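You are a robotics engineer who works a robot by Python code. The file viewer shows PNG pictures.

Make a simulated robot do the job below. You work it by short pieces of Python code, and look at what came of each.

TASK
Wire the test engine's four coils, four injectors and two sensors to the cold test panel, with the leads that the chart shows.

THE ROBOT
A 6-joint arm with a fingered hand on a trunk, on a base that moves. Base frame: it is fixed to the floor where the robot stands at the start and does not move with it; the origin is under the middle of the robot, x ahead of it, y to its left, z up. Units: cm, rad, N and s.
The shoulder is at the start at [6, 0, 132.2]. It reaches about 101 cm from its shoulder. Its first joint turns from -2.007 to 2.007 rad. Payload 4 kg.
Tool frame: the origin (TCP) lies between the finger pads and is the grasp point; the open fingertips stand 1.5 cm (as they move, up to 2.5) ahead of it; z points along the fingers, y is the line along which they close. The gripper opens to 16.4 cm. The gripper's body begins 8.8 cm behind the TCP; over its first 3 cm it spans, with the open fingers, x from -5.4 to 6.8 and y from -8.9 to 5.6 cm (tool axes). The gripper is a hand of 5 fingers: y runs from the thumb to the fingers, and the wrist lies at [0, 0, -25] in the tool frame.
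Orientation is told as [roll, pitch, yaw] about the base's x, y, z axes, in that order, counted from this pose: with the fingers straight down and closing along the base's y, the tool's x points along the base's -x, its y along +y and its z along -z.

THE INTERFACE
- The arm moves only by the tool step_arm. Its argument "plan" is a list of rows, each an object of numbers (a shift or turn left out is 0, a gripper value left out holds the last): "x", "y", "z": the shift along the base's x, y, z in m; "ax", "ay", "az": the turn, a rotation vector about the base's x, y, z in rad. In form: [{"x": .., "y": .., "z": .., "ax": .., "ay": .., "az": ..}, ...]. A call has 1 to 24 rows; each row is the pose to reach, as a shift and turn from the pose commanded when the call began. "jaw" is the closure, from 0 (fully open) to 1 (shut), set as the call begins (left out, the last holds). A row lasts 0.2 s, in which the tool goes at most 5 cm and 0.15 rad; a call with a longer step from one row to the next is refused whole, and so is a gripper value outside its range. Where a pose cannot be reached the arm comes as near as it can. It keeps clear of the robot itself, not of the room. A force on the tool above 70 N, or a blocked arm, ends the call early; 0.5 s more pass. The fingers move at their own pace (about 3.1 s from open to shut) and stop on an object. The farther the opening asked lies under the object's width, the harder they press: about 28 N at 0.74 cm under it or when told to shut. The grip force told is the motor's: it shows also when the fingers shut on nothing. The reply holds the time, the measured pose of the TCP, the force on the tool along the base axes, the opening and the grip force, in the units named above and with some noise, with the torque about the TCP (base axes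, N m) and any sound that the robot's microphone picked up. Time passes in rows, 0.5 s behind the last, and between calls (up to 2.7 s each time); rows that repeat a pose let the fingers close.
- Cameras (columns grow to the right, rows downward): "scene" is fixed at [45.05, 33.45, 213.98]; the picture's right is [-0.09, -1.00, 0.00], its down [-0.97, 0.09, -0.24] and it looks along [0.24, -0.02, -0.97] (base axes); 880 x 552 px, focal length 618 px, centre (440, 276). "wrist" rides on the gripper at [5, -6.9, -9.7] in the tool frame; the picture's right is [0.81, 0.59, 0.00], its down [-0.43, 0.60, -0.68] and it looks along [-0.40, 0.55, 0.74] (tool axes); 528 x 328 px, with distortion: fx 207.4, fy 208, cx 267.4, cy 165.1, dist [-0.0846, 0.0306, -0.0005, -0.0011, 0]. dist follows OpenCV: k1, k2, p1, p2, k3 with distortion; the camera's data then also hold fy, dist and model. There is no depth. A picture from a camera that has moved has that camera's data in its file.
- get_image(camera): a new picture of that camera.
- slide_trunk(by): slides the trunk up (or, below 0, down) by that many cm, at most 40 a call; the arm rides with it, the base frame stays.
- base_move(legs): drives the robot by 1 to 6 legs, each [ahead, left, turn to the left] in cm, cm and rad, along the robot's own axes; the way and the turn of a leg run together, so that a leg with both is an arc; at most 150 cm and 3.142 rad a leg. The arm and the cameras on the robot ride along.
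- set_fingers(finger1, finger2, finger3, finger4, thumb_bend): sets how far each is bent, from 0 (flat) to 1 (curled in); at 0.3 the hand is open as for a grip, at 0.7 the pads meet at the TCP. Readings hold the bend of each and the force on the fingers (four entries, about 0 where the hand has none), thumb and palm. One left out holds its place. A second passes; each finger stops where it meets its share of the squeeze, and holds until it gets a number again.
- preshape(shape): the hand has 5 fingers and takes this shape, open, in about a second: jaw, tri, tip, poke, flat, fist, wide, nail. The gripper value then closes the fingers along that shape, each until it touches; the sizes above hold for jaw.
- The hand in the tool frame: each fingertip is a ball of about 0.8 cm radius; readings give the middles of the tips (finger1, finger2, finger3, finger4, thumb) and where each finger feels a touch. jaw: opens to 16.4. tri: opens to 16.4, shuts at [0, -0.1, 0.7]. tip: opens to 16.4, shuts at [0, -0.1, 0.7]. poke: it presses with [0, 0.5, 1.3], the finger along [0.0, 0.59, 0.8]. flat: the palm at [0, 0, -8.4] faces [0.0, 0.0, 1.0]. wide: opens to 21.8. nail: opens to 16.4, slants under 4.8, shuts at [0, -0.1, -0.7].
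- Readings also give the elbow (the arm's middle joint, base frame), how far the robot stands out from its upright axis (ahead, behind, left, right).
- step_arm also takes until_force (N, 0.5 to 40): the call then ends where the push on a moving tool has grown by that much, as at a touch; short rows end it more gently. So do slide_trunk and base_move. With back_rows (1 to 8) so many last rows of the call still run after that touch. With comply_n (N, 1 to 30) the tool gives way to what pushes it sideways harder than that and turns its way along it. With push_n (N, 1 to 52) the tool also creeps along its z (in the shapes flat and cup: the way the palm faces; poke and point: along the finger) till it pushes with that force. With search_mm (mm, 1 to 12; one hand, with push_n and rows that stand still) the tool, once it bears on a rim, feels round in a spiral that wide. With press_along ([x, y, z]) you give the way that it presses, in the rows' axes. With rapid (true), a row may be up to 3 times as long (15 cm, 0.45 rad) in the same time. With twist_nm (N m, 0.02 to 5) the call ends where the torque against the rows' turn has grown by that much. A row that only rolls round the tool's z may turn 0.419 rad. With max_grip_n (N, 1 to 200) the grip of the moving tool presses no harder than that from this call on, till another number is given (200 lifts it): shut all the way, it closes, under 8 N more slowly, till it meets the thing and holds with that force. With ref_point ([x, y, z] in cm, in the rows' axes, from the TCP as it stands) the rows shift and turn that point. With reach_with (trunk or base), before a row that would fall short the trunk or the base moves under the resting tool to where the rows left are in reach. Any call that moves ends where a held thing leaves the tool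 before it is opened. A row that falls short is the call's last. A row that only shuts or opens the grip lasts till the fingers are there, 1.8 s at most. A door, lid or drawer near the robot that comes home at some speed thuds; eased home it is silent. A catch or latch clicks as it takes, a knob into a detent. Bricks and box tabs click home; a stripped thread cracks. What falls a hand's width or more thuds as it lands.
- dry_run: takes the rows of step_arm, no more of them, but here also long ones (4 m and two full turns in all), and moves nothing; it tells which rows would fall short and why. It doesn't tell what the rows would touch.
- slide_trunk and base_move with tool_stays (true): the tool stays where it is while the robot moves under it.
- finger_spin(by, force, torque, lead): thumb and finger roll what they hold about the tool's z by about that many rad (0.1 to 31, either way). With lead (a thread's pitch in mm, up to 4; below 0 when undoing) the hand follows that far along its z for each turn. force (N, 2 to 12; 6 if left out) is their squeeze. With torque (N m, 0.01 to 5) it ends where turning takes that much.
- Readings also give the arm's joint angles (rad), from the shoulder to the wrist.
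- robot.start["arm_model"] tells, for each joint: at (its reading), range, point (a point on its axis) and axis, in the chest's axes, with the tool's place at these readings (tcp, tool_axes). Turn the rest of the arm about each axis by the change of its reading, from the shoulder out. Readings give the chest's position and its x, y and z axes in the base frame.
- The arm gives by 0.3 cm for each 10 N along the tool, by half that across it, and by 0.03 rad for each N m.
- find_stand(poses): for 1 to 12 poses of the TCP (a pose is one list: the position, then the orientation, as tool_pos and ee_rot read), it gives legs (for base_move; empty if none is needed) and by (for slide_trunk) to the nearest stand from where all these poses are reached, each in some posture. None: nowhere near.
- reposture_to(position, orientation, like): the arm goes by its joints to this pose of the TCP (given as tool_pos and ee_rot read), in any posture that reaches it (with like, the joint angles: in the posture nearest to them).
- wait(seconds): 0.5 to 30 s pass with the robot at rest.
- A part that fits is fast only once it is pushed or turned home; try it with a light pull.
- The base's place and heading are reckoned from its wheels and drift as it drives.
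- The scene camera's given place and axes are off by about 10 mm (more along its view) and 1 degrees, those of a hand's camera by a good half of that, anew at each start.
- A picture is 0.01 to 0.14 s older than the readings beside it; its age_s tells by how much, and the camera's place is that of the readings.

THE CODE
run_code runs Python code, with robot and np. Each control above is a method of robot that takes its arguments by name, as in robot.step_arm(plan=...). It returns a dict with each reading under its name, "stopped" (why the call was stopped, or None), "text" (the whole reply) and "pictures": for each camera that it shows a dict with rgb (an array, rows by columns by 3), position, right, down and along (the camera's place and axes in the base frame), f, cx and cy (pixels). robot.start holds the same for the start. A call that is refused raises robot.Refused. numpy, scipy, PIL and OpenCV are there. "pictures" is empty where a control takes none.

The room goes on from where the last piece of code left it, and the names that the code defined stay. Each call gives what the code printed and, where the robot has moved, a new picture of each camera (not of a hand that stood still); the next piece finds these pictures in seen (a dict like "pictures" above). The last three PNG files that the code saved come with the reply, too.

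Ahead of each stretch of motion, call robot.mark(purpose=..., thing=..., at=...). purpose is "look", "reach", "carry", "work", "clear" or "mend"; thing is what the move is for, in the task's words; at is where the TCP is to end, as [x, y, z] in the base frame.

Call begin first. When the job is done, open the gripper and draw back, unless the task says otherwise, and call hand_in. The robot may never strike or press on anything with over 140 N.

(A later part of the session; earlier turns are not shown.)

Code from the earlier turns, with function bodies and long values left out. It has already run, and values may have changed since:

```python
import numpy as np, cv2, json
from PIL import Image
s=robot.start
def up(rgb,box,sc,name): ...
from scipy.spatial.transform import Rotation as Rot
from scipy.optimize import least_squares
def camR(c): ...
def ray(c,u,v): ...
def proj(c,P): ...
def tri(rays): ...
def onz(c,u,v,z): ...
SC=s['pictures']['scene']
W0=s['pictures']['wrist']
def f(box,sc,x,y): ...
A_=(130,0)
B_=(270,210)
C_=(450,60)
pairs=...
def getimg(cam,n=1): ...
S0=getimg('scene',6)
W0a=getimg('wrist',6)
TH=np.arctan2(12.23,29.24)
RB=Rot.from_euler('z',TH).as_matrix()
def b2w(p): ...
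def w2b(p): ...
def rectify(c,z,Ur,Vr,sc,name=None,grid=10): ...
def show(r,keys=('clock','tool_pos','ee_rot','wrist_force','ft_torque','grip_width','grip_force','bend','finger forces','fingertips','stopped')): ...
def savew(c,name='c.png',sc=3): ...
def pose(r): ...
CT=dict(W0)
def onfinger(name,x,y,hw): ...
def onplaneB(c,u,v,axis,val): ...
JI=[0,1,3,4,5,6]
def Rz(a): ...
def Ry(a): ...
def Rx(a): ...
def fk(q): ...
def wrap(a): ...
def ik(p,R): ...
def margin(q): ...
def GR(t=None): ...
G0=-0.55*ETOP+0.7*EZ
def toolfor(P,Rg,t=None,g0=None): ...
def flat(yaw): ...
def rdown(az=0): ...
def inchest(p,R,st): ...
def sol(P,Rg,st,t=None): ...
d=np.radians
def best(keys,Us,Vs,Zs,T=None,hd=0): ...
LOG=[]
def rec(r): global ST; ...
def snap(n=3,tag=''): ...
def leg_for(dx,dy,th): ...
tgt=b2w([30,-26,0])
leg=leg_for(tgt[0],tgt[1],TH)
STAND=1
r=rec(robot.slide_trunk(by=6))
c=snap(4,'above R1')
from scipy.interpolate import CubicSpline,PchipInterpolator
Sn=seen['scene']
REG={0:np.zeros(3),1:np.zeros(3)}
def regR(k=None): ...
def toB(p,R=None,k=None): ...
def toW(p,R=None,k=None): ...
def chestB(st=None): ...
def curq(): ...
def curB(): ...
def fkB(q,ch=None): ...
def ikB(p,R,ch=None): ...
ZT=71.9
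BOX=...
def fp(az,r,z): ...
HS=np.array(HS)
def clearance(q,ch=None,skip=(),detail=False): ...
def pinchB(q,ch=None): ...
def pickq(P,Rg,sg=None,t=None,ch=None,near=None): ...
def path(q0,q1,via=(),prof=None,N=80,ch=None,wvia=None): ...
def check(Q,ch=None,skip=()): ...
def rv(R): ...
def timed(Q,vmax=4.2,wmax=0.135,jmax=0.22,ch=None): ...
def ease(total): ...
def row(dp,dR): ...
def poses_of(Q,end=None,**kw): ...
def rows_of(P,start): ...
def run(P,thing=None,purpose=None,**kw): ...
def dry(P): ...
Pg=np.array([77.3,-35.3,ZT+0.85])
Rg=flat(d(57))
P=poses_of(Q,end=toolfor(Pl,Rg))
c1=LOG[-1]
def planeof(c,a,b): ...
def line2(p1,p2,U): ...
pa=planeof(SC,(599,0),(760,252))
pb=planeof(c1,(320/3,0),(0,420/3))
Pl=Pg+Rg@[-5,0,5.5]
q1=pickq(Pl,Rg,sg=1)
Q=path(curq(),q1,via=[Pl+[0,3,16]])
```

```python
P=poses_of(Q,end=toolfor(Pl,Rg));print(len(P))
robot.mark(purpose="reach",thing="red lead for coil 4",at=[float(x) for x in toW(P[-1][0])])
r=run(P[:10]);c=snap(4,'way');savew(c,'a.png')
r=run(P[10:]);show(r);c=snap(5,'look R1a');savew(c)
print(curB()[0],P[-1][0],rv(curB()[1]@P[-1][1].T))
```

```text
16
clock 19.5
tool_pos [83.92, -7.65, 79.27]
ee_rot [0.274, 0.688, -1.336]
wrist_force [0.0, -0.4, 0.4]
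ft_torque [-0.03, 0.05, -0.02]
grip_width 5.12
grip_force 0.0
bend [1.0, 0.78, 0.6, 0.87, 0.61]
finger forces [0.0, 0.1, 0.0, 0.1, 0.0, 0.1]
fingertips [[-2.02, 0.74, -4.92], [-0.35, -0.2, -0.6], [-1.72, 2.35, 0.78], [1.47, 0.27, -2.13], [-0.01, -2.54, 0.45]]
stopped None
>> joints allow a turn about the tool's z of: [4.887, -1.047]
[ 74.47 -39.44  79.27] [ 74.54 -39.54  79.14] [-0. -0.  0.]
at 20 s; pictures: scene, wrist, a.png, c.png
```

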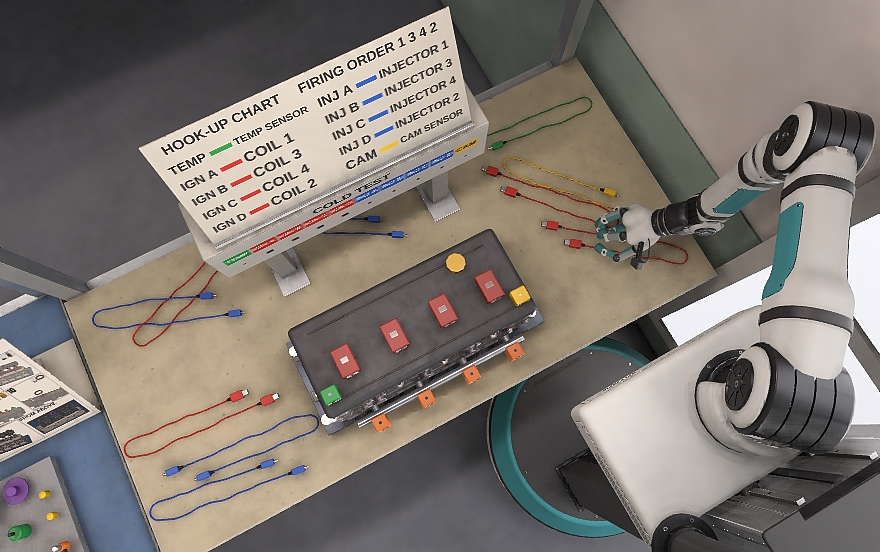

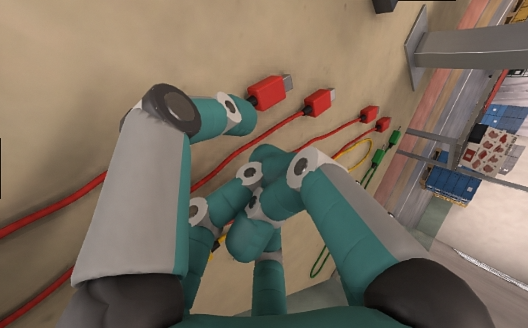

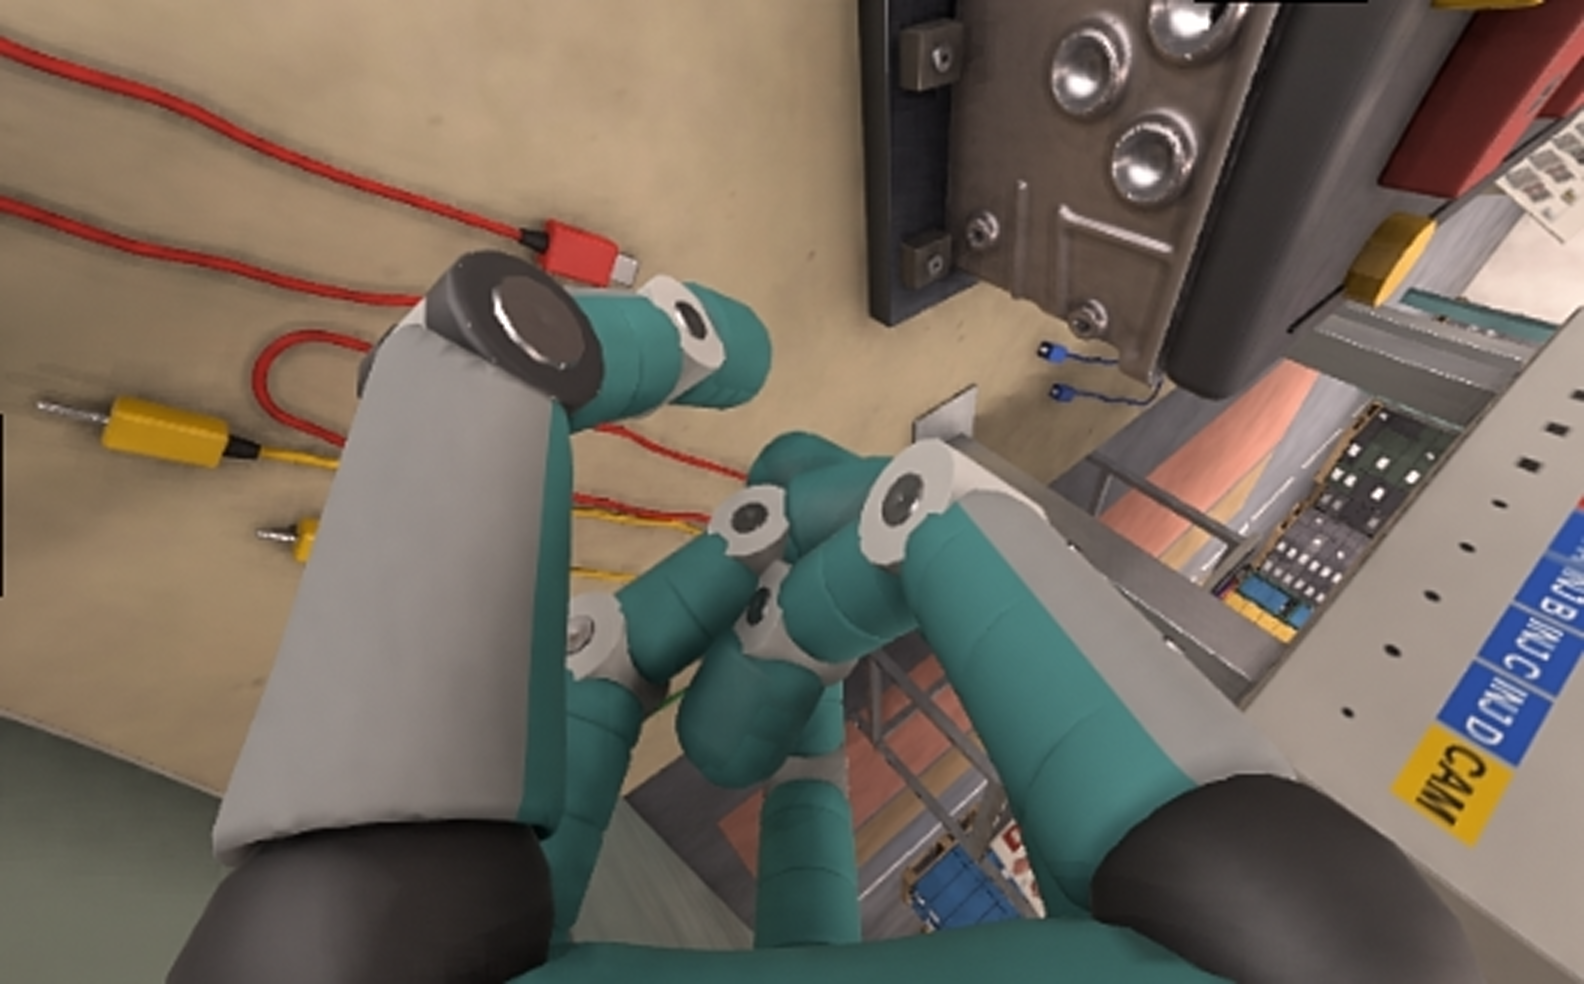

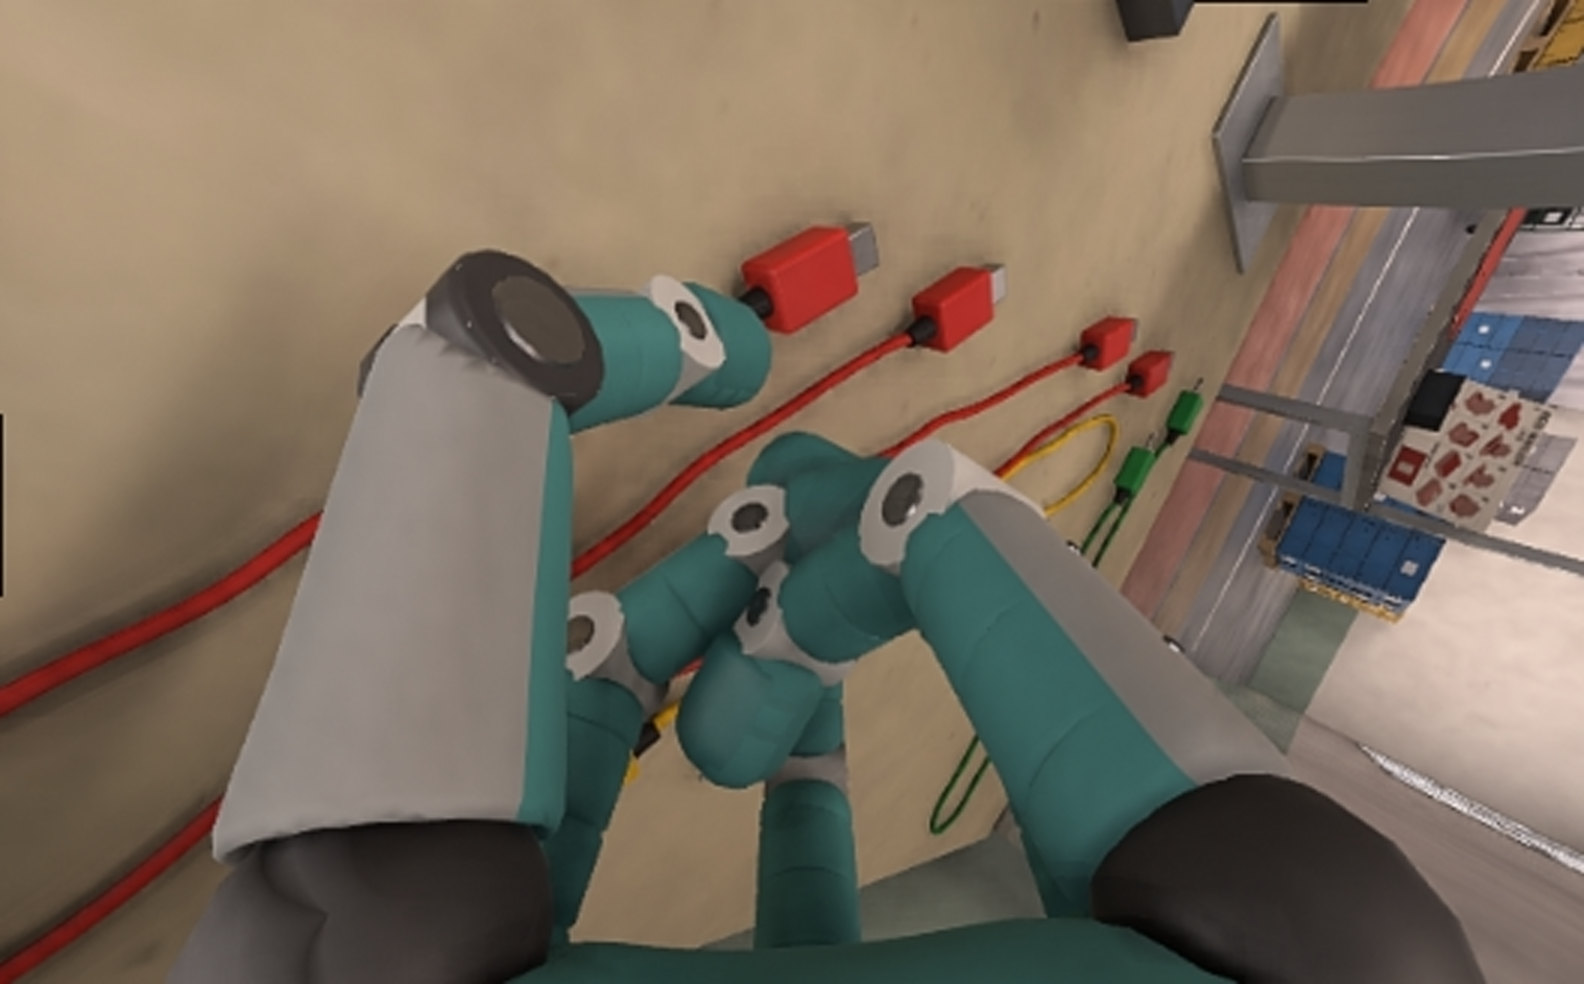

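```python
def darkspot(rgb,uv,rad=4,it=3):
    g=rgb.astype(float).max(2);u,v=uv
    for _ in range(it):
        x0,y0=int(round(u))-rad,int(round(v))-rad
        w=g[max(y0,0):y0+2*rad+1,max(x0,0):x0+2*rad+1];bg=np.percentile(w,65);k=np.clip(bg-w-0.2*(bg-w.min()),0,None)
        yy,xx=np.mgrid[max(y0,0):max(y0,0)+w.shape[0],max(x0,0):max(x0,0)+w.shape[1]]
        u,v=(k*xx).sum()/k.sum(),(k*yy).sum()/k.sum()
    return np.array([u,v])
def colmask(rgb,col):
    x=rgb.astype(float)+4;r_,g_,b_=x[...,0],x[...,1],x[...,2];S_=r_+g_+b_
    if col=='r': return np.clip((r_/S_-0.46)/0.14,0,1)
    if col=='b': return np.clip((b_/S_-0.34)/0.16,0,1)
    if col=='g': return np.clip(((g_-np.maximum(r_,b_))/S_-0.03)/0.16,0,1)
    if col=='y': return np.clip((0.235-b_/S_)/0.1,0,1)*(g_/S_>0.29)
def zoom(c,uv,half=40,sc=10,name='a.png',marks=(),lines=(),gam=1.0,ret=False):
    hx,hy=(half,half) if np.isscalar(half) else half
    x0,y0=int(uv[0])-hx,int(uv[1])-hy
    M=np.array([[sc,0,-x0*sc+(sc-1)/2],[0,sc,-y0*sc+(sc-1)/2]],float)
    src=c['rgb'] if gam==1 else (255*(c['rgb']/255.)**gam).astype(np.uint8)
    im=cv2.warpAffine(src,M,(2*hx*sc,2*hy*sc),flags=cv2.INTER_CUBIC)
    T=lambda p:(int(round((M[0,0]*p[0]+M[0,2])*16)),int(round((M[1,1]*p[1]+M[1,2])*16)))
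    for x in range(-(-x0//10)*10,x0+2*hx,10):
        X=T((x,0))[0]//16;cv2.line(im,(X,0),(X,10),(255,255,0),1);cv2.putText(im,str(x),(X-14,24),0,.45,(255,255,0),1)
    for y in range(-(-y0//10)*10,y0+2*hy,10):
        Y=T((0,y))[1]//16;cv2.line(im,(0,Y),(10,Y),(255,255,0),1);cv2.putText(im,str(y),(12,Y+4),0,.45,(255,255,0),1)
    for m in marks: cv2.circle(im,T(m),40,(0,255,255),1,cv2.LINE_AA,4)
    for l in lines: cv2.line(im,T(l[0]),T(l[1]),l[2] if len(l)>2 else (0,255,0),1,cv2.LINE_AA,4)
    if name: Image.fromarray(im).save(name)
    if ret: return im
zoom(LOG[3],(290,98),(50,35),14,'a.png',gam=.8)
zoom(LOG[2],(192,88),(35,25),16,'b.png',gam=.8)
zoom(LOG[2],(485,185),(45,70),9,'c.png',gam=.8)
```

```text
at 20 s; pictures: a.png, b.png, c.png
```

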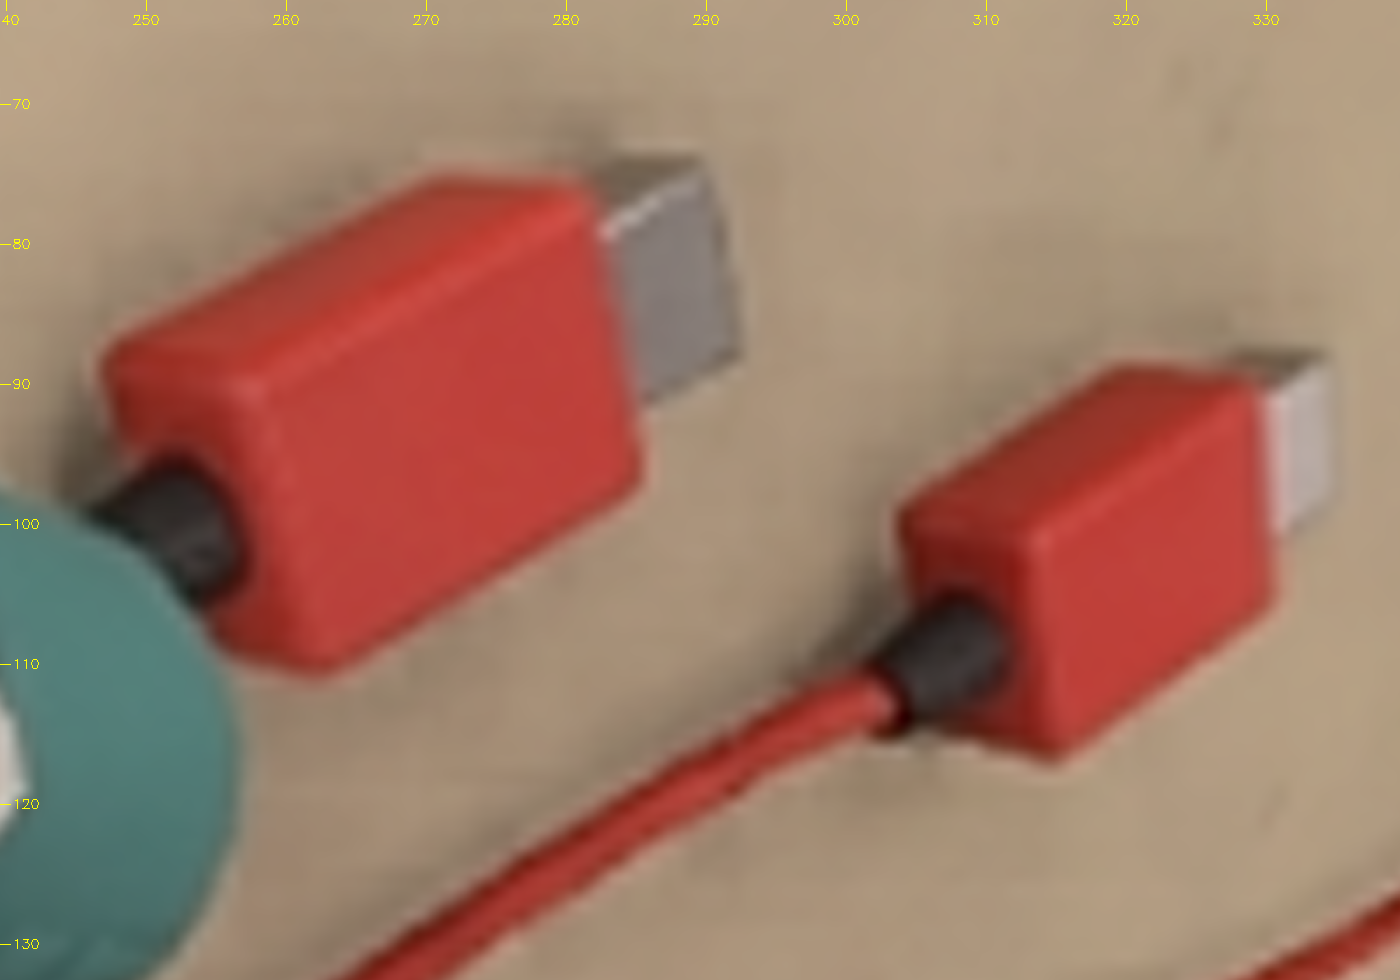

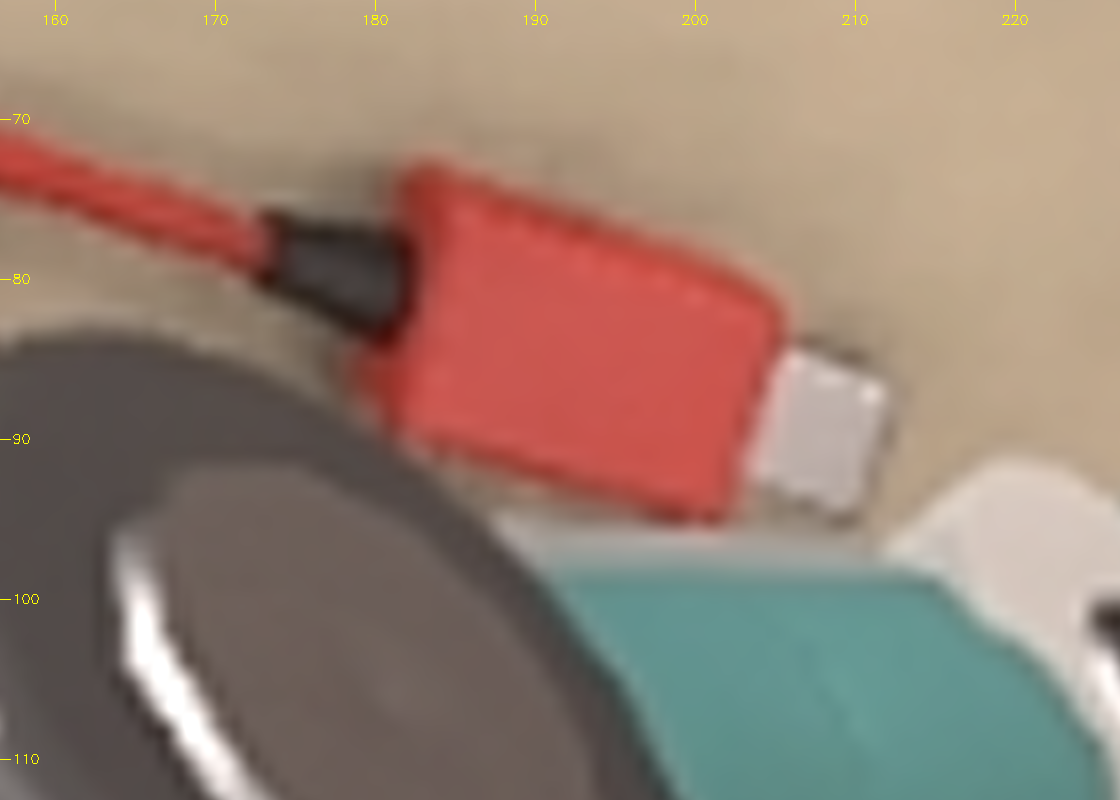

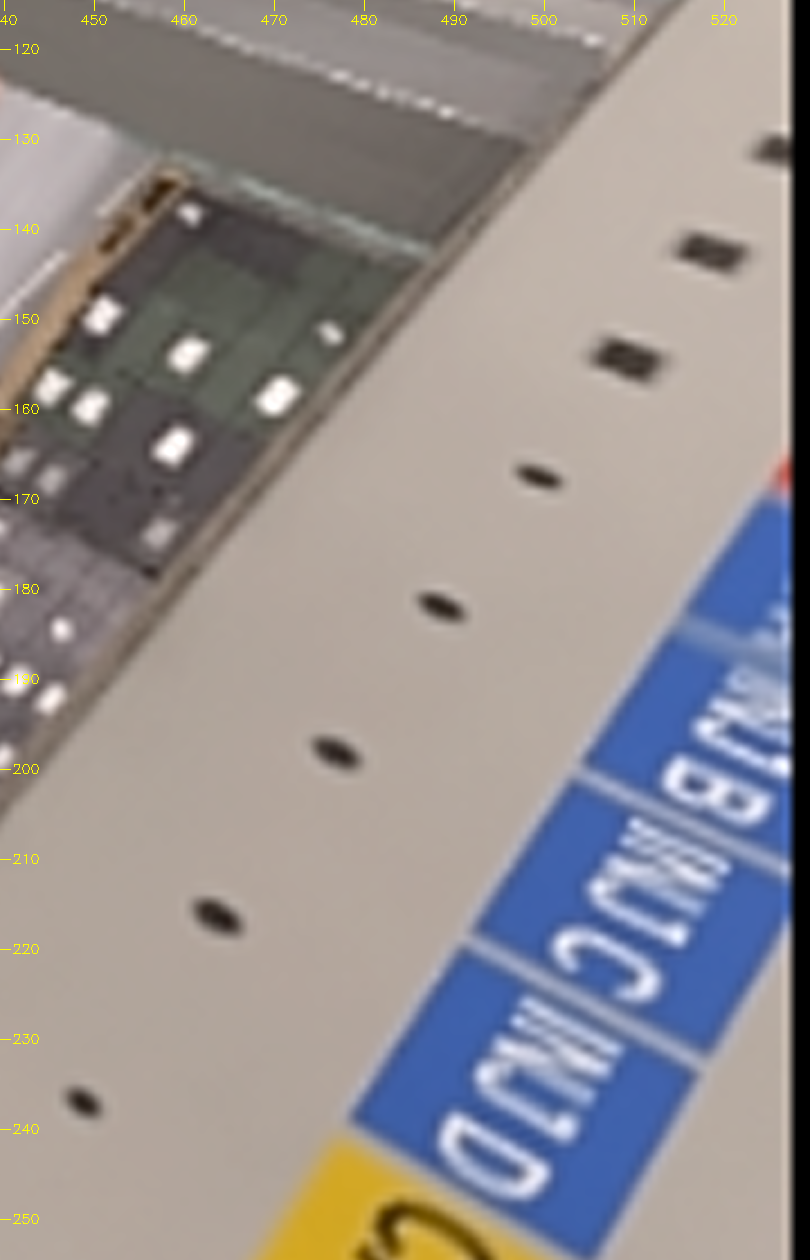

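```python
W0a['st']={k:v for k,v in s.items() if k!='pictures'};W0a['stand']=0;W0a['tag']='first';LOG.append(W0a)   # index 4
PN=['CAM','INJD','INJC','INJB','INJA','IGND','IGNC','IGNB','IGNA','TEMP']
OBS=[]   # (image index or 'S', landmark, uv, sigma)
def ob(i,name,uv,sg=0.35,ref=0):
    uv=np.array(uv,float)
    if ref: uv=darkspot((S0 if i=='S' else LOG[i])['rgb'],uv,ref)
    OBS[:]=[o for o in OBS if not(o[0]==i and o[1]==name)];OBS.append((i,name,uv,sg));return uv
for n,xy in zip(PN,[(1343,623),(1249,669),(1153,715),(1056,764),(958,811),(860,859),(761,907),(661,956),(560,1005),(458,1054)]): ob('S','p'+n,f(A_,4,*xy),.3,2 if n[:3]!='IGN' else 4)
for n,xy in zip(['i4','i3','i2','i1'],[(1227,703),(1008,819),(783,940),(552,1063)]): ob('S',n,f(B_,5,*xy),.3,2)
for n,xy in zip(['cam','temp','c4','c3','c2','c1'],[(1252,424),(301,922),(1096,373),(862,495),(619,620),(371,748)]): ob('S',n,f(B_,5,*xy),.35)
ob('S','plFR',f(B_,5,1373,553),.8);ob('S','foot',f(A_,4,1322,838),.8);ob('S','footL',f(A_,4,1225,885),.8)
for k in('inj4','inj3','inj2'): ob(4,'i'+k[-1],pairs[k][1],.4,2)
for k in('cam','c4','c3','c2','c1'): ob(4,k,pairs[k][1],.4,2)
for k in('pCAM','pINJD','pIGND'): ob(4,k,pairs[k][1],.3,3)
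ob(4,'plFR',pairs['platecorner'][1],1.2);ob(4,'foot',pairs['foot'][1],1.)
t3=lambda x,y:((x+.5)/3-.5,(y+.5)/3-.5)
for n,xy in {'i4':(1232,402),'i3':(1249,482),'i2':(1263,543),'cam':(1174,505),'c4':(1130,568),'pINJD':(874,748),'pINJC':(903,768),'pINJB':(930,787),'pINJA':(953,804),'pIGND':(976,819),'pIGNC':(996,833),'pIGNB':(1013,845)}.items(): ob(1,n,t3(*xy),.4,2)
for n,uv in zip(PN,[(449,237),(463.6,216.4),(476.8,198),(488.5,182),(499.3,167.5),(509,154.5),(518.6,142.6)]): ob(2,'p'+n,uv,.3,5)
ob(2,'foot',t3(915,419),.8);ob(2,'footL',t3(976,384),.8);ob(3,'foot',t3(1216,134),.8);ob(3,'footL',t3(1276,13),.8)
ob(2,'plBR',t3(890,325),1);ob(3,'plBR',t3(1177,36),1);ob(1,'plBR',t3(893,393),1);ob(1,'plFR',t3(1113,272),1.2)
# plug shell tip corners (top left / top right) of the first plug
ob(3,'tipL',(290,75.0),.6);ob(3,'tipR',(292.6,88),.6);ob(2,'tipL',(212.3,86.8),.6);ob(2,'tipR',(209.8,95),.6)
def centroid(c,uv,col,rad=8):
    m=colmask(c['rgb'],col);m=cv2.morphologyEx((m>.5).astype(np.uint8),cv2.MORPH_OPEN,np.ones((3,3),np.uint8))
    n,lab=cv2.connectedComponents(m);ys,xs=np.nonzero(lab);j=np.argmin((xs-uv[0])**2+(ys-uv[1])**2);k=lab==lab[ys[j],xs[j]]
    k=cv2.dilate(k.astype(np.uint8),np.ones((3,3),np.uint8))*colmask(c['rgb'],col);yy,xx=np.nonzero(k);w=k[yy,xx];return np.array([(w*xx).sum(),(w*yy).sum()])/w.sum()
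for n,l in {'r1':[('S',pairs['r1'][0]),(4,pairs['r1'][1]),(1,(300,66)),(2,(193,84)),(3,(267,92))],'r2':[('S',pairs['r2'][0]),(4,pairs['r2'][1]),(1,(283,89)),(3,(317,103))],'r3':[('S',pairs['r3'][0]),(4,pairs['r3'][1]),(3,(369,114))],'r4':[('S',pairs['r4'][0]),(4,pairs['r4'][1]),(3,(383,124))]}.items():
    for i,uv in l: print(n,i,ob(i,n,centroid(S0 if i=='S' else LOG[i],uv,'r'),.7),end='; ')
# nominal wrist mount
a=np.radians(-54);er=np.array([np.cos(a),np.sin(a),0])
CN_p=np.array([5,-6.9,-9.7]);CN_R=camR(CT);u_,_,v_=np.linalg.svd(CN_R);CN_R=u_@v_
INTR={k:W0[k] for k in('f','fy','cx','cy','dist')}
def mkcam(p,R,base): 
    c=dict(base);c['position']=p;c['right'],c['down'],c['along']=R.T;return c
def orth(R): u_,_,v_=np.linalg.svd(R);return u_@v_
def toolmeas(c):
    p,R=pose(c['st']);Rc=orth(camR(c))@CN_R.T;pc=c['position']-Rc@CN_p
    return p*0.7+pc*0.3,Rot.from_rotvec(0.3*rv(Rc@R.T)).as_matrix()@R
GEO0=dict(Up=97.3,Vp=-15.06,dVp=5.19,Zp=104.1,yawp=0,Uc=74.2,Vc=-7.9,dVc=10.56,Zc=95.5,Ui=60.9,Vi=-7.8,Zi=84.1,Us=69.6,Vcam=-12.4,Vtemp=28.3,Zs=95,Ut=69.6)
GEO=dict(GEO0);FREE={};CAL=dict(w=np.zeros(6),s=np.zeros(6));PERT={}
def lm(n,G=None,F=None):
    G=GEO if G is None else G;F=FREE if F is None else F
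    if n[0]=='p' and n[1:] in PN: i=PN.index(n[1:]);return np.array([G['Up']+G['yawp']*(i-4.5)*5.19,G['Vp']+i*G['dVp'],G['Zp']])
    if n in('c1','c2','c3','c4'): return np.array([G['Uc'],G['Vc']+(4-int(n[1]))*G['dVc'],G['Zc']])
    if n in('i1','i2','i3','i4'): return np.array([G['Ui'],G['Vi']+(4-int(n[1]))*G['dVc'],G['Zi']])
    if n=='cam': return np.array([G['Us'],G['Vcam'],G['Zs']])
    if n=='temp': return np.array([G['Ut'],G['Vtemp'],G['Zs']])
    return F.get(n)
def E(v): return Rot.from_rotvec(v).as_matrix()
def camT(w=None):
    w=CAL['w'] if w is None else w;return mkcam(CN_p+w[:3],E(w[3:])@CN_R,INTR)
def camS(sv=None):
    sv=CAL['s'] if sv is None else sv;return mkcam(w2b(SC['position'])+sv[:3],E(sv[3:])@RB.T@orth(camR(SC)),{k:SC[k] for k in('f','cx','cy')})
def camB(c,w=None,g=None,pe=None):
    w=CAL['w'] if w is None else w;g=REG[c['stand']] if g is None else g
    if 'tm' not in c: c['tm']=toolmeas(c)
    p,R=c['tm'];A=Rz(-TH+g[2]);p=A@p+[g[0],g[1],0];R=A@R
    if pe is not None: p=p+pe[:3];R=E(pe[3:])@R
    return mkcam(p+R@(CN_p+w[:3]),R@E(w[3:])@CN_R,INTR)
def bundle(verbose=True,extra=None):
    imgs=sorted({o[0] for o in OBS if o[0]!='S'});stands=sorted({LOG[i]['stand'] for i in imgs});gk=list(GEO0)
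    for o in OBS:
        if lm(o[1]) is None:
            FREE[o[1]]=tri([ray(camS() if q[0]=='S' else camB(LOG[q[0]]),*q[2]) for q in OBS if q[1]==o[1]])[0]
    fk_=list(FREE);byimg={i:[o for o in OBS if o[0]==i] for i in imgs+['S']}
    x0=np.concatenate([CAL['w'],CAL['s'],[GEO[k] for k in gk]]+[REG[k] for k in stands]+[PERT.get(i,np.zeros(6)) for i in imgs]+[FREE[k] for k in fk_])
    def un(x):
        w,sv=x[:6],x[6:12];j=12;G=dict(zip(gk,x[j:j+len(gk)]));j+=len(gk)
        g={k:x[j+3*a:j+3*a+3] for a,k in enumerate(stands)};j+=3*len(stands)
        pe={k:x[j+6*a:j+6*a+6] for a,k in enumerate(imgs)};j+=6*len(imgs)
        return w,sv,G,g,pe,{k:x[j+3*a:j+3*a+3] for a,k in enumerate(fk_)}
    def res(x,rep=False):
        w,sv,G,g,pe,F=un(x);out=[]
        for i,L in byimg.items():
            c=camS(sv) if i=='S' else camB(LOG[i],w,g[LOG[i]['stand']],pe[i])
            e=proj(c,np.array([lm(o[1],G,F) for o in L]))-np.array([o[2] for o in L]);sg=np.array([o[3] for o in L])[:,None]
            out.append((e/sg).ravel())
            if rep: print(i,'rms %.2f'%np.sqrt((e**2).mean()),[(o[1],np.round(v,1).tolist()) for o,v in zip(L,e) if np.abs(v).max()>2*o[3]])
        out+=[w/np.r_[[.5]*3,[.009]*3],sv/np.r_[1.5,1.5,2.,[.018]*3],[(G['Uc']-74.2)/.01,(G['Vc']+7.9)/.01,G['yawp']/.004,(G['Ut']-G['Us'])/.1]]
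        out+=[g[k]/[3,3,.03] for k in stands]+[pe[i]/np.r_[[.07]*3,[.002]*3] for i in imgs]
        if extra: out.append(extra(w))
        return np.concatenate(out)
    o=least_squares(res,x0,loss='soft_l1',f_scale=2.,x_scale='jac');w,sv,G,g,pe,F=un(o.x)
    CAL['w'],CAL['s']=w.copy(),sv.copy();GEO.update(G);REG.update({k:v.copy() for k,v in g.items()});PERT.update(pe);FREE.update(F)
    sd=np.sqrt(np.diag(np.linalg.pinv(o.jac.T@o.jac)))
    if verbose: res(o.x,True)
    print('wrist',np.round(w,3).tolist(),'sd',np.round(sd[:6],3).tolist());print('scene',np.round(sv,3).tolist());print({k:round(float(v),3) for k,v in G.items()});print({k:np.round(v,4).tolist() for k,v in g.items()})
bundle();print(FREE)
```

```text
r1 S [575.17 243.46]; r1 4 [205.5 165.5]; r1 1 [300.81  66.7 ]; r1 2 [191.96  84.27]; r1 3 [267.36  92.06]; r2 S [552.28 225.08]; r2 4 [205.68 180.46]; r2 1 [282.87  88.72]; r2 3 [318.01 101.8 ]; r3 S [510.74 191.54]; r3 4 [205.81 203.67]; r3 3 [368.67 113.46]; r4 S [492.03 170.93]; r4 4 [203.21 213.57]; r4 3 [382.45 123.54]; 1 rms 0.35 []
2 rms 0.30 []
3 rms 0.20 []
4 rms 0.98 [('i4', [0.1, 1.1]), ('i3', [-0.1, -2.1]), ('i2', [0.3, -3.5]), ('cam', [0.6, -1.9]), ('c1', [-0.3, -2.6])]
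S rms 0.17 []
wrist [-0.374, 0.244, -0.024, -0.008, 0.002, -0.006] sd [0.259, 0.128, 0.39, 0.003, 0.002, 0.005]
scene [0.679, 0.444, 2.461, -0.002, 0.008, 0.003]
{'Up': 97.532, 'Vp': -14.625, 'dVp': 5.186, 'Zp': 104.942, 'yawp': -0.001, 'Uc': 74.2, 'Vc': -7.9, 'dVc': 10.657, 'Zc': 96.492, 'Ui': 60.907, 'Vi': -7.951, 'Zi': 85.497, 'Us': 69.613, 'Vcam': -12.461, 'Vtemp': 29.333, 'Zs': 96.337, 'Ut': 69.563}
{0: [0.5101, -0.7941, 0.0132], 1: [0.5261, -0.4316, 0.01]}
{'plFR': array([ 64.12, -18.97,  74.97]), 'foot': array([ 97.37, -14.78,  74.37]), 'footL': array([97.37, -8.1 , 74.47]), 'plBR': array([ 86.34, -19.4 ,  76.37]), 'tipL': array([ 77.95, -32.55,  75.19]), 'tipR': array([ 78.82, -33.23,  75.24]), 'r1': array([ 76.77, -34.82,  74.98]), 'r2': array([ 83.27, -32.27,  74.9 ]), 'r3': array([ 95.44, -27.67,  74.84]), 'r4': array([102.29, -26.23,  74.79])}
at 20 s; pictures: none, as the robot has not moved
```

```python
def darkspot(rgb,uv,rad=4,it=3):
    g=rgb.astype(float).max(2);u,v=uv;ys,xs=np.mgrid[int(round(v))-rad:int(round(v))+rad+1,int(round(u))-rad:int(round(u))+rad+1]
    ys=np.clip(ys,0,g.shape[0]-1);xs=np.clip(xs,0,g.shape[1]-1);w=g[ys,xs];bg=np.median(w)
    for _ in range(6):
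        k=np.clip(bg-w,0,None)*np.exp(-((xs-u)**2+(ys-v)**2)/(2*(0.55*rad)**2));k[k<0.12*k.max()]=0
        u,v=(k*xs).sum()/k.sum(),(k*ys).sum()/k.sum()
    return np.array([u,v])
for k in('inj4','inj3','inj2'): ob(4,'i'+k[-1],pairs[k][1],.4)
for k in('cam','c4','c3','c2','c1'): ob(4,k,pairs[k][1],.4)
for n,xy in {'i4':(1232,402),'i3':(1249,482),'i2':(1263,543),'cam':(1174,505),'c4':(1130,568)}.items(): ob(1,n,t3(*xy),.4)
bundle();print(FREE)
def overlay(i,uv,half,sc,name):
    zoom(LOG[i],uv,half,sc,name,marks=[o[2] for o in OBS if o[0]==i])
overlay(4,(300,245),(85,75),8,'a.png');overlay(1,(360,190),(80,105),6,'b.png')
```

```text
1 rms 0.35 [('i4', [-0.1, 0.9])]
2 rms 0.28 []
3 rms 0.18 []
4 rms 0.23 []
S rms 0.14 []
wrist [-0.353, 0.163, 0.081, -0.011, 0.0, -0.006] sd [0.258, 0.127, 0.39, 0.002, 0.002, 0.005]
scene [0.268, 0.328, 2.955, -0.0, 0.005, 0.003]
{'Up': 97.606, 'Vp': -14.638, 'dVp': 5.212, 'Zp': 104.954, 'yawp': -0.001, 'Uc': 74.2, 'Vc': -7.9, 'dVc': 10.72, 'Zc': 96.35, 'Ui': 60.834, 'Vi': -7.921, 'Zi': 85.079, 'Us': 69.553, 'Vcam': -12.439, 'Vtemp': 29.592, 'Zs': 95.967, 'Ut': 69.533}
{0: [0.4432, -0.9114, 0.0142], 1: [0.4979, -0.7022, 0.012]}
{'plFR': array([ 64.13, -18.94,  74.77]), 'foot': array([ 97.52, -14.73,  74.24]), 'footL': array([97.53, -8.03, 74.34]), 'plBR': array([ 86.47, -19.35,  76.22]), 'tipL': array([ 78.01, -32.59,  75.07]), 'tipR': array([ 78.89, -33.27,  75.12]), 'r1': array([ 76.85, -34.85,  74.82]), 'r2': array([ 83.39, -32.29,  74.76]), 'r3': array([ 95.56, -27.66,  74.73]), 'r4': array([102.44, -26.22,  74.69])}
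at 20 s; pictures: a.png, b.png
```

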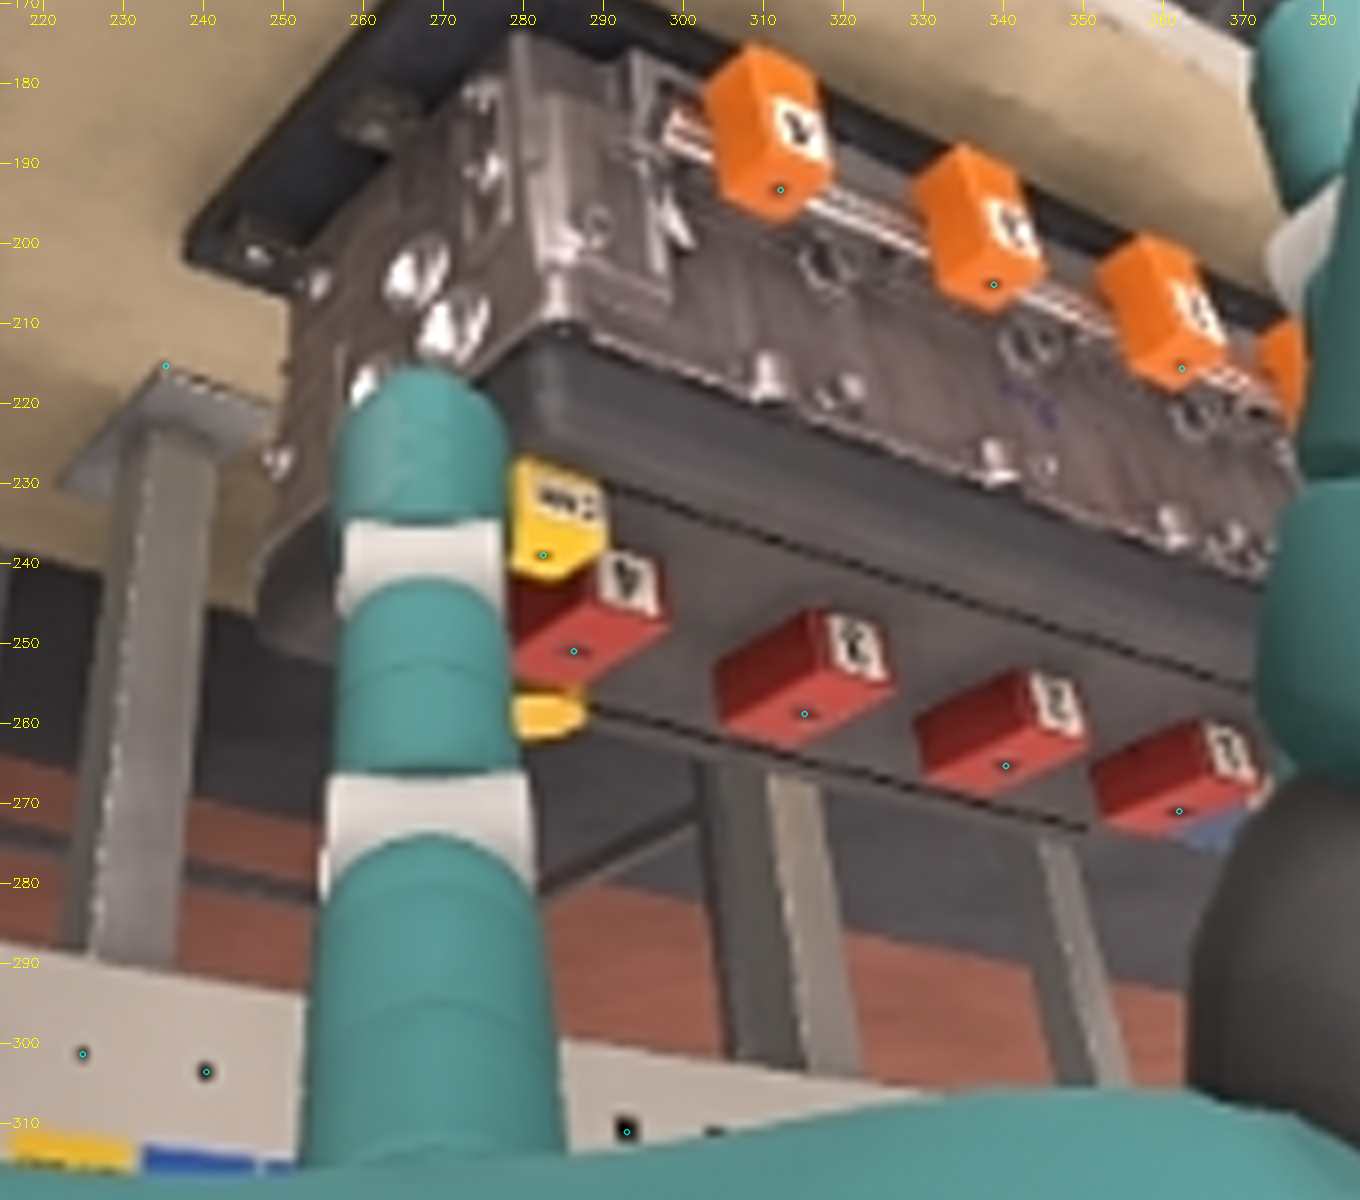

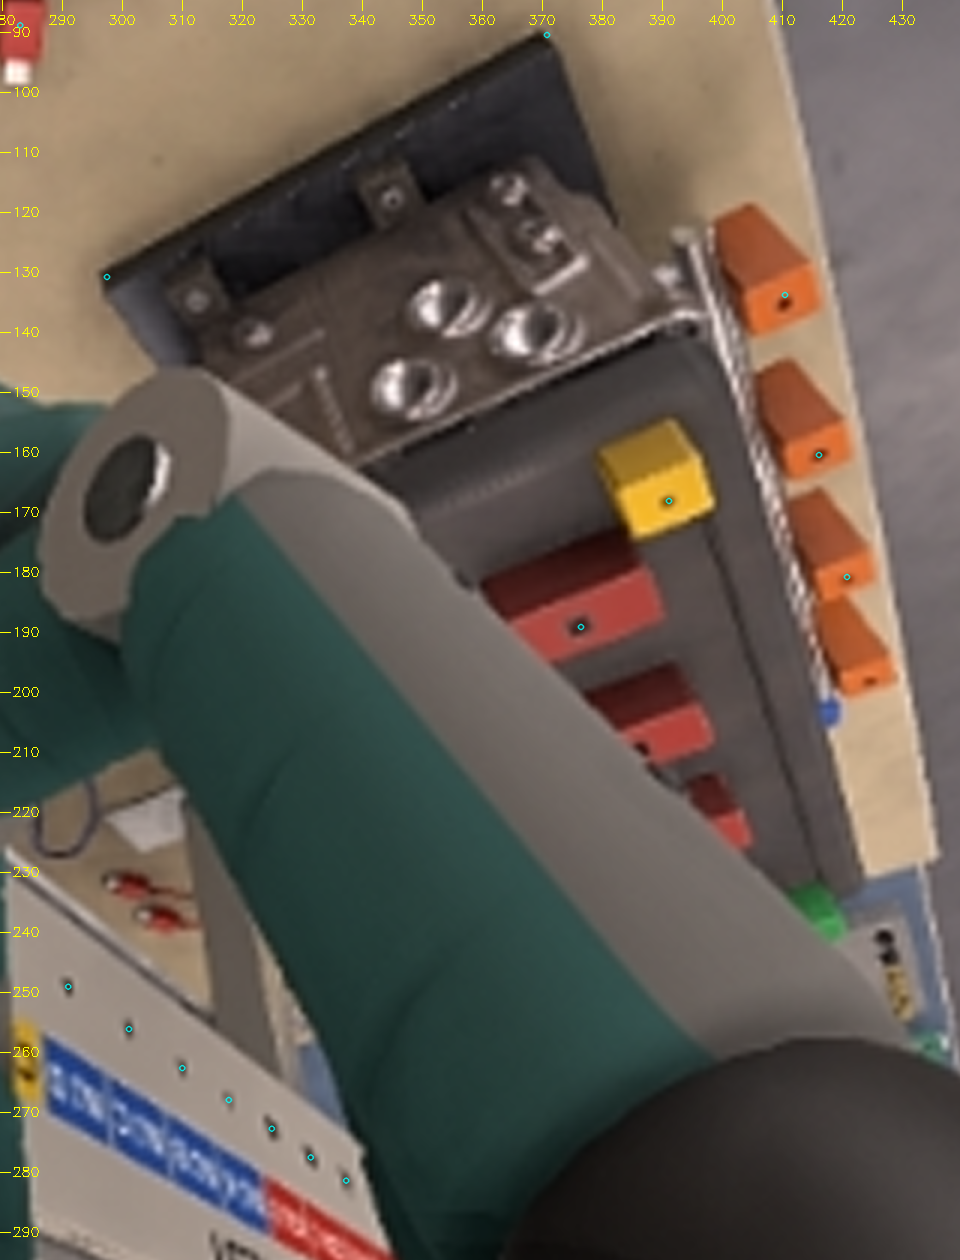

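```python
ob(1,'i4',(410.3,134.7),.4);OBS[:]=[o for o in OBS if o[1] not in('plFR','plBR')]
TIPS=[((-2.36,-0.71,0.69),t3(691,475)),((-0.03,-3.93,0.68),t3(674,286)),((-2.02,0.75,-4.69),t3(737,718)),((-2.31,3.27,0.7),t3(806,577)),((-5.28,7.31,0.69),t3(803.5,682)),((-0.01,-2.54,0.45),t3(722,356)),((5.34,7.29,0.68),t3(1160,547)),((-0.35,-0.2,-0.6),t3(798,481))]
def tipres(w):
    return ((proj(camT(w),np.array([t[0] for t in TIPS]))-np.array([t[1] for t in TIPS]))/1.3).ravel()
print(tipres(CAL['w']).reshape(-1,2)*1.3)
bundle(extra=tipres);print(tipres(CAL['w']).reshape(-1,2).T*1.3);print(FREE)
from scipy.spatial import ConvexHull
from skimage import measure
```

```text
[[ 3.3   0.03]
 [ 1.16  6.77]
 [ 0.59  3.6 ]
 [ 0.5  -2.52]
 [ 0.4  -2.62]
 [ 1.93  3.81]
 [-2.85 -3.89]
 [-3.54  2.63]]
code21:86: RuntimeWarning: invalid value encountered in sqrt
  sd=np.sqrt(np.diag(np.linalg.pinv(o.jac.T@o.jac)))
1 rms 0.29 []
2 rms 0.18 []
3 rms 0.19 []
4 rms 0.17 []
S rms 0.13 []
wrist [-0.575, 0.421, 0.255, -0.007, 0.002, -0.01] sd [0.073, 0.066, 0.095, 0.002, 0.002, 0.005]
scene [0.372, 0.164, 1.794, -0.0, 0.005, 0.003]
{'Up': 97.431, 'Vp': -14.607, 'dVp': 5.172, 'Zp': 104.679, 'yawp': -0.001, 'Uc': 74.2, 'Vc': -7.9, 'dVc': 10.624, 'Zc': 96.181, 'Ui': 60.944, 'Vi': -7.917, 'Zi': 85.029, 'Us': 69.58, 'Vcam': -12.408, 'Vtemp': 29.267, 'Zs': 95.838, 'Ut': 69.564}
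{0: [0.7377, -0.5351, 0.0087], 1: [0.5035, -0.1673, 0.0073]}
[[ 2.42  0.2  -0.34  0.38  0.05  1.43 -0.36 -3.61]
 [-1.44  2.94  4.62 -2.8  -1.99  0.86 -4.08  1.14]]
{'plFR': array([139242.31,  34569.66, -85084.5 ]), 'foot': array([ 97.37, -14.7 ,  74.18]), 'footL': array([97.37, -8.04, 74.27]), 'plBR': array([ 21926.71, -18708.49, 140579.6 ]), 'tipL': array([ 78.14, -32.39,  74.84]), 'tipR': array([ 79.01, -33.07,  74.9 ]), 'r1': array([ 76.88, -34.7 ,  74.72]), 'r2': array([ 83.33, -32.16,  74.68]), 'r3': array([ 95.43, -27.55,  74.65]), 'r4': array([102.25, -26.12,  74.61])}
Traceback (most recent call last):
  File "code23", line 9, in <module>
    from skimage import measure
ModuleNotFoundError: No module named 'skimage'
at 20 s; pictures: none, as the robot has not moved
```

```python
for k in('plFR','plBR'): FREE.pop(k,None)
TD=[fp(198,-.68,.73),fp(-90,-.62,.78),fp(-18,-.7,-.7),fp(126,-.62,.78),fp(126,0,1),fp(-90,-.75,.66),fp(54,0,1),fp(54,-.96,.27)]
def tipres(w,dl=None):
    T=np.array([t[0] for t in TIPS]);o=np.array([t[1] for t in TIPS]);c=camT(w)
    a=(proj(c,T)-o).ravel();b=(proj(c,T-0.25*np.array(TD))-o).ravel()-a;k=-(a@b)/(b@b)
    if dl: print('delta',.25*k)
    return (a+k*b)/1.3
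bundle(False,extra=tipres);print(tipres(CAL['w'],1).reshape(-1,2).T*1.3);print(FREE)
def contour(c,uv,col,half=32,op=5,S_=4):
    x0,y0=int(uv[0])-half,int(uv[1])-half
    M=np.array([[S_,0,-x0*S_+(S_-1)/2],[0,S_,-y0*S_+(S_-1)/2]],float)
    im=cv2.warpAffine(c['rgb'],M,(2*half*S_,2*half*S_),flags=cv2.INTER_CUBIC,borderMode=cv2.BORDER_REPLICATE)
    m=(colmask(im,col)>.5).astype(np.uint8);ker=cv2.getStructuringElement(cv2.MORPH_ELLIPSE,(op*S_+1,op*S_+1))
    mo=cv2.morphologyEx(m,cv2.MORPH_OPEN,ker);n,lab=cv2.connectedComponents(mo);ys,xs=np.nonzero(lab)
    j=np.argmin((xs-half*S_)**2+(ys-half*S_)**2);k=cv2.dilate((lab==lab[ys[j],xs[j]]).astype(np.uint8),np.ones((7,7),np.uint8))&m
    cs=max(cv2.findContours(k,cv2.RETR_EXTERNAL,cv2.CHAIN_APPROX_NONE)[0],key=len)[:,0].astype(float)
    tg=np.roll(cs,-4,0)-np.roll(cs,4,0);nr=np.stack([-tg[:,1],tg[:,0]],1);nr/=np.linalg.norm(nr,axis=1)[:,None]+1e-9
    if ((cs-cs.mean(0))*nr).sum()<0: nr=-nr
    cs=cs+.5*nr;o=np.clip(cs+2.2*S_*nr,0,2*half*S_-1).astype(int);oc=im[o[:,1],o[:,0]].astype(float)
    pts=(cs-M[:,2])/S_;return pts[::S_],oc[::S_],nr[::S_]
def isteal(oc): return (oc[:,1]>oc[:,0]*1.08)&(oc[:,2]>0.8*oc[:,1])&(oc[:,2]<1.25*oc[:,1])
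def isblack(oc): return (oc.max(1)<62)
SG=np.array([[a,b,c_] for a in(-1,1) for b in(-1,1) for c_ in(-1,1)],float)
def sil(c,P,R,dim,pts,rho=0.14):
    V=proj(c,P+(SG*(np.array(dim)/2-rho))@R.T);h=V[ConvexHull(V).vertices];a=h;b=np.roll(h,-1,0);e=b-a
    rel=pts[:,None]-a[None];t=np.clip((rel*e).sum(2)/(e*e).sum(1),0,1);dist=np.linalg.norm(rel-t[...,None]*e,axis=2).min(1)
    ins=(e[None,:,0]*rel[...,1]-e[None,:,1]*rel[...,0]>0).all(1)
    return np.where(ins,-dist,dist)-rho*c['f']/((P-c['position'])@c['along'])
def boxlines(c,P,R,dim,off=(0,0,0),colr=(0,255,0)):
    V=proj(c,P+(SG*np.array(dim)/2+off)@R.T);return [(V[i],V[j],colr) for i in range(8) for j in range(i) if np.abs(SG[i]-SG[j]).sum()==2]
def goodpts(c,uv,col,**k):
    p,oc,nr=contour(c,uv,col,**k);bad=isteal(oc)|isblack(oc);bad=bad|np.roll(bad,1)|np.roll(bad,-1);return p[~bad]
D=[(3,0,goodpts(LOG[3],(267,92),'r')),(3,1,goodpts(LOG[3],(318,102),'r')),(2,0,goodpts(LOG[2],(192,84),'r')),(1,0,goodpts(LOG[1],(301,67),'r',op=3)),(1,1,goodpts(LOG[1],(283,89),'r',op=3))]
def rs(x):
    return np.concatenate([sil(camB(LOG[i],pe=PERT[i]),np.array([x[4+3*k],x[5+3*k],x[3]]),Rz(x[6+3*k]),x[:3],p) for i,k,p in D])
o=least_squares(rs,[2.8,2,1.2,74.7,76.9,-34.7,1.0,83.3,-32.2,1.05],loss='cauchy',f_scale=.4);x=o.x;print(x,np.abs(o.fun).mean())
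cB=camB(LOG[3],pe=PERT[3])
zoom(LOG[3],(290,98),(50,35),14,'a.png',gam=.8,marks=np.vstack([D[0][2],D[1][2]])[::2],lines=boxlines(cB,np.array([x[4],x[5],x[3]]),Rz(x[6]),x[:3])+boxlines(cB,np.array([x[7],x[8],x[3]]),Rz(x[9]),x[:3]))
for k in('tipL','tipR'): print(Rz(x[6]).T@(FREE[k]-[x[4],x[5],x[3]]))
```

```text
wrist [-0.573, 0.37, 0.188, -0.007, 0.002, -0.013] sd [0.067, 0.063, 0.07, 0.002, 0.002, 0.005]
scene [0.225, 0.168, 1.956, -0.0, 0.004, 0.003]
{'Up': 97.447, 'Vp': -14.616, 'dVp': 5.177, 'Zp': 104.771, 'yawp': -0.001, 'Uc': 74.2, 'Vc': -7.9, 'dVc': 10.634, 'Zc': 96.246, 'Ui': 60.942, 'Vi': -7.915, 'Zi': 85.072, 'Us': 69.578, 'Vcam': -12.413, 'Vtemp': 29.304, 'Zs': 95.895, 'Ut': 69.561}
{0: [0.8059, -0.4505, 0.006], 1: [0.6217, -0.0007, 0.0051]}
delta 0.2015451108035484
[[ 0.48 -1.3   1.61  0.33 -0.11 -0.17  0.07 -0.24]
 [ 0.16  2.36 -0.2  -0.56 -0.59 -0.03 -2.21  2.2 ]]
{'foot': array([ 97.43, -14.71,  74.21]), 'footL': array([97.43, -8.04, 74.31]), 'tipL': array([ 78.19, -32.4 ,  74.84]), 'tipR': array([ 79.06, -33.08,  74.9 ]), 'r1': array([ 76.91, -34.72,  74.73]), 'r2': array([ 83.37, -32.19,  74.71]), 'r3': array([ 95.48, -27.58,  74.7 ]), 'r4': array([102.31, -26.14,  74.66])}
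[  2.7    1.83   1.33  74.52  77.06 -34.71   0.92  83.55 -32.17   0.92] 0.32938590495434206
[2.52 0.51 0.32]
[ 2.51 -0.6   0.38]
at 20 s; pictures: a.png
```

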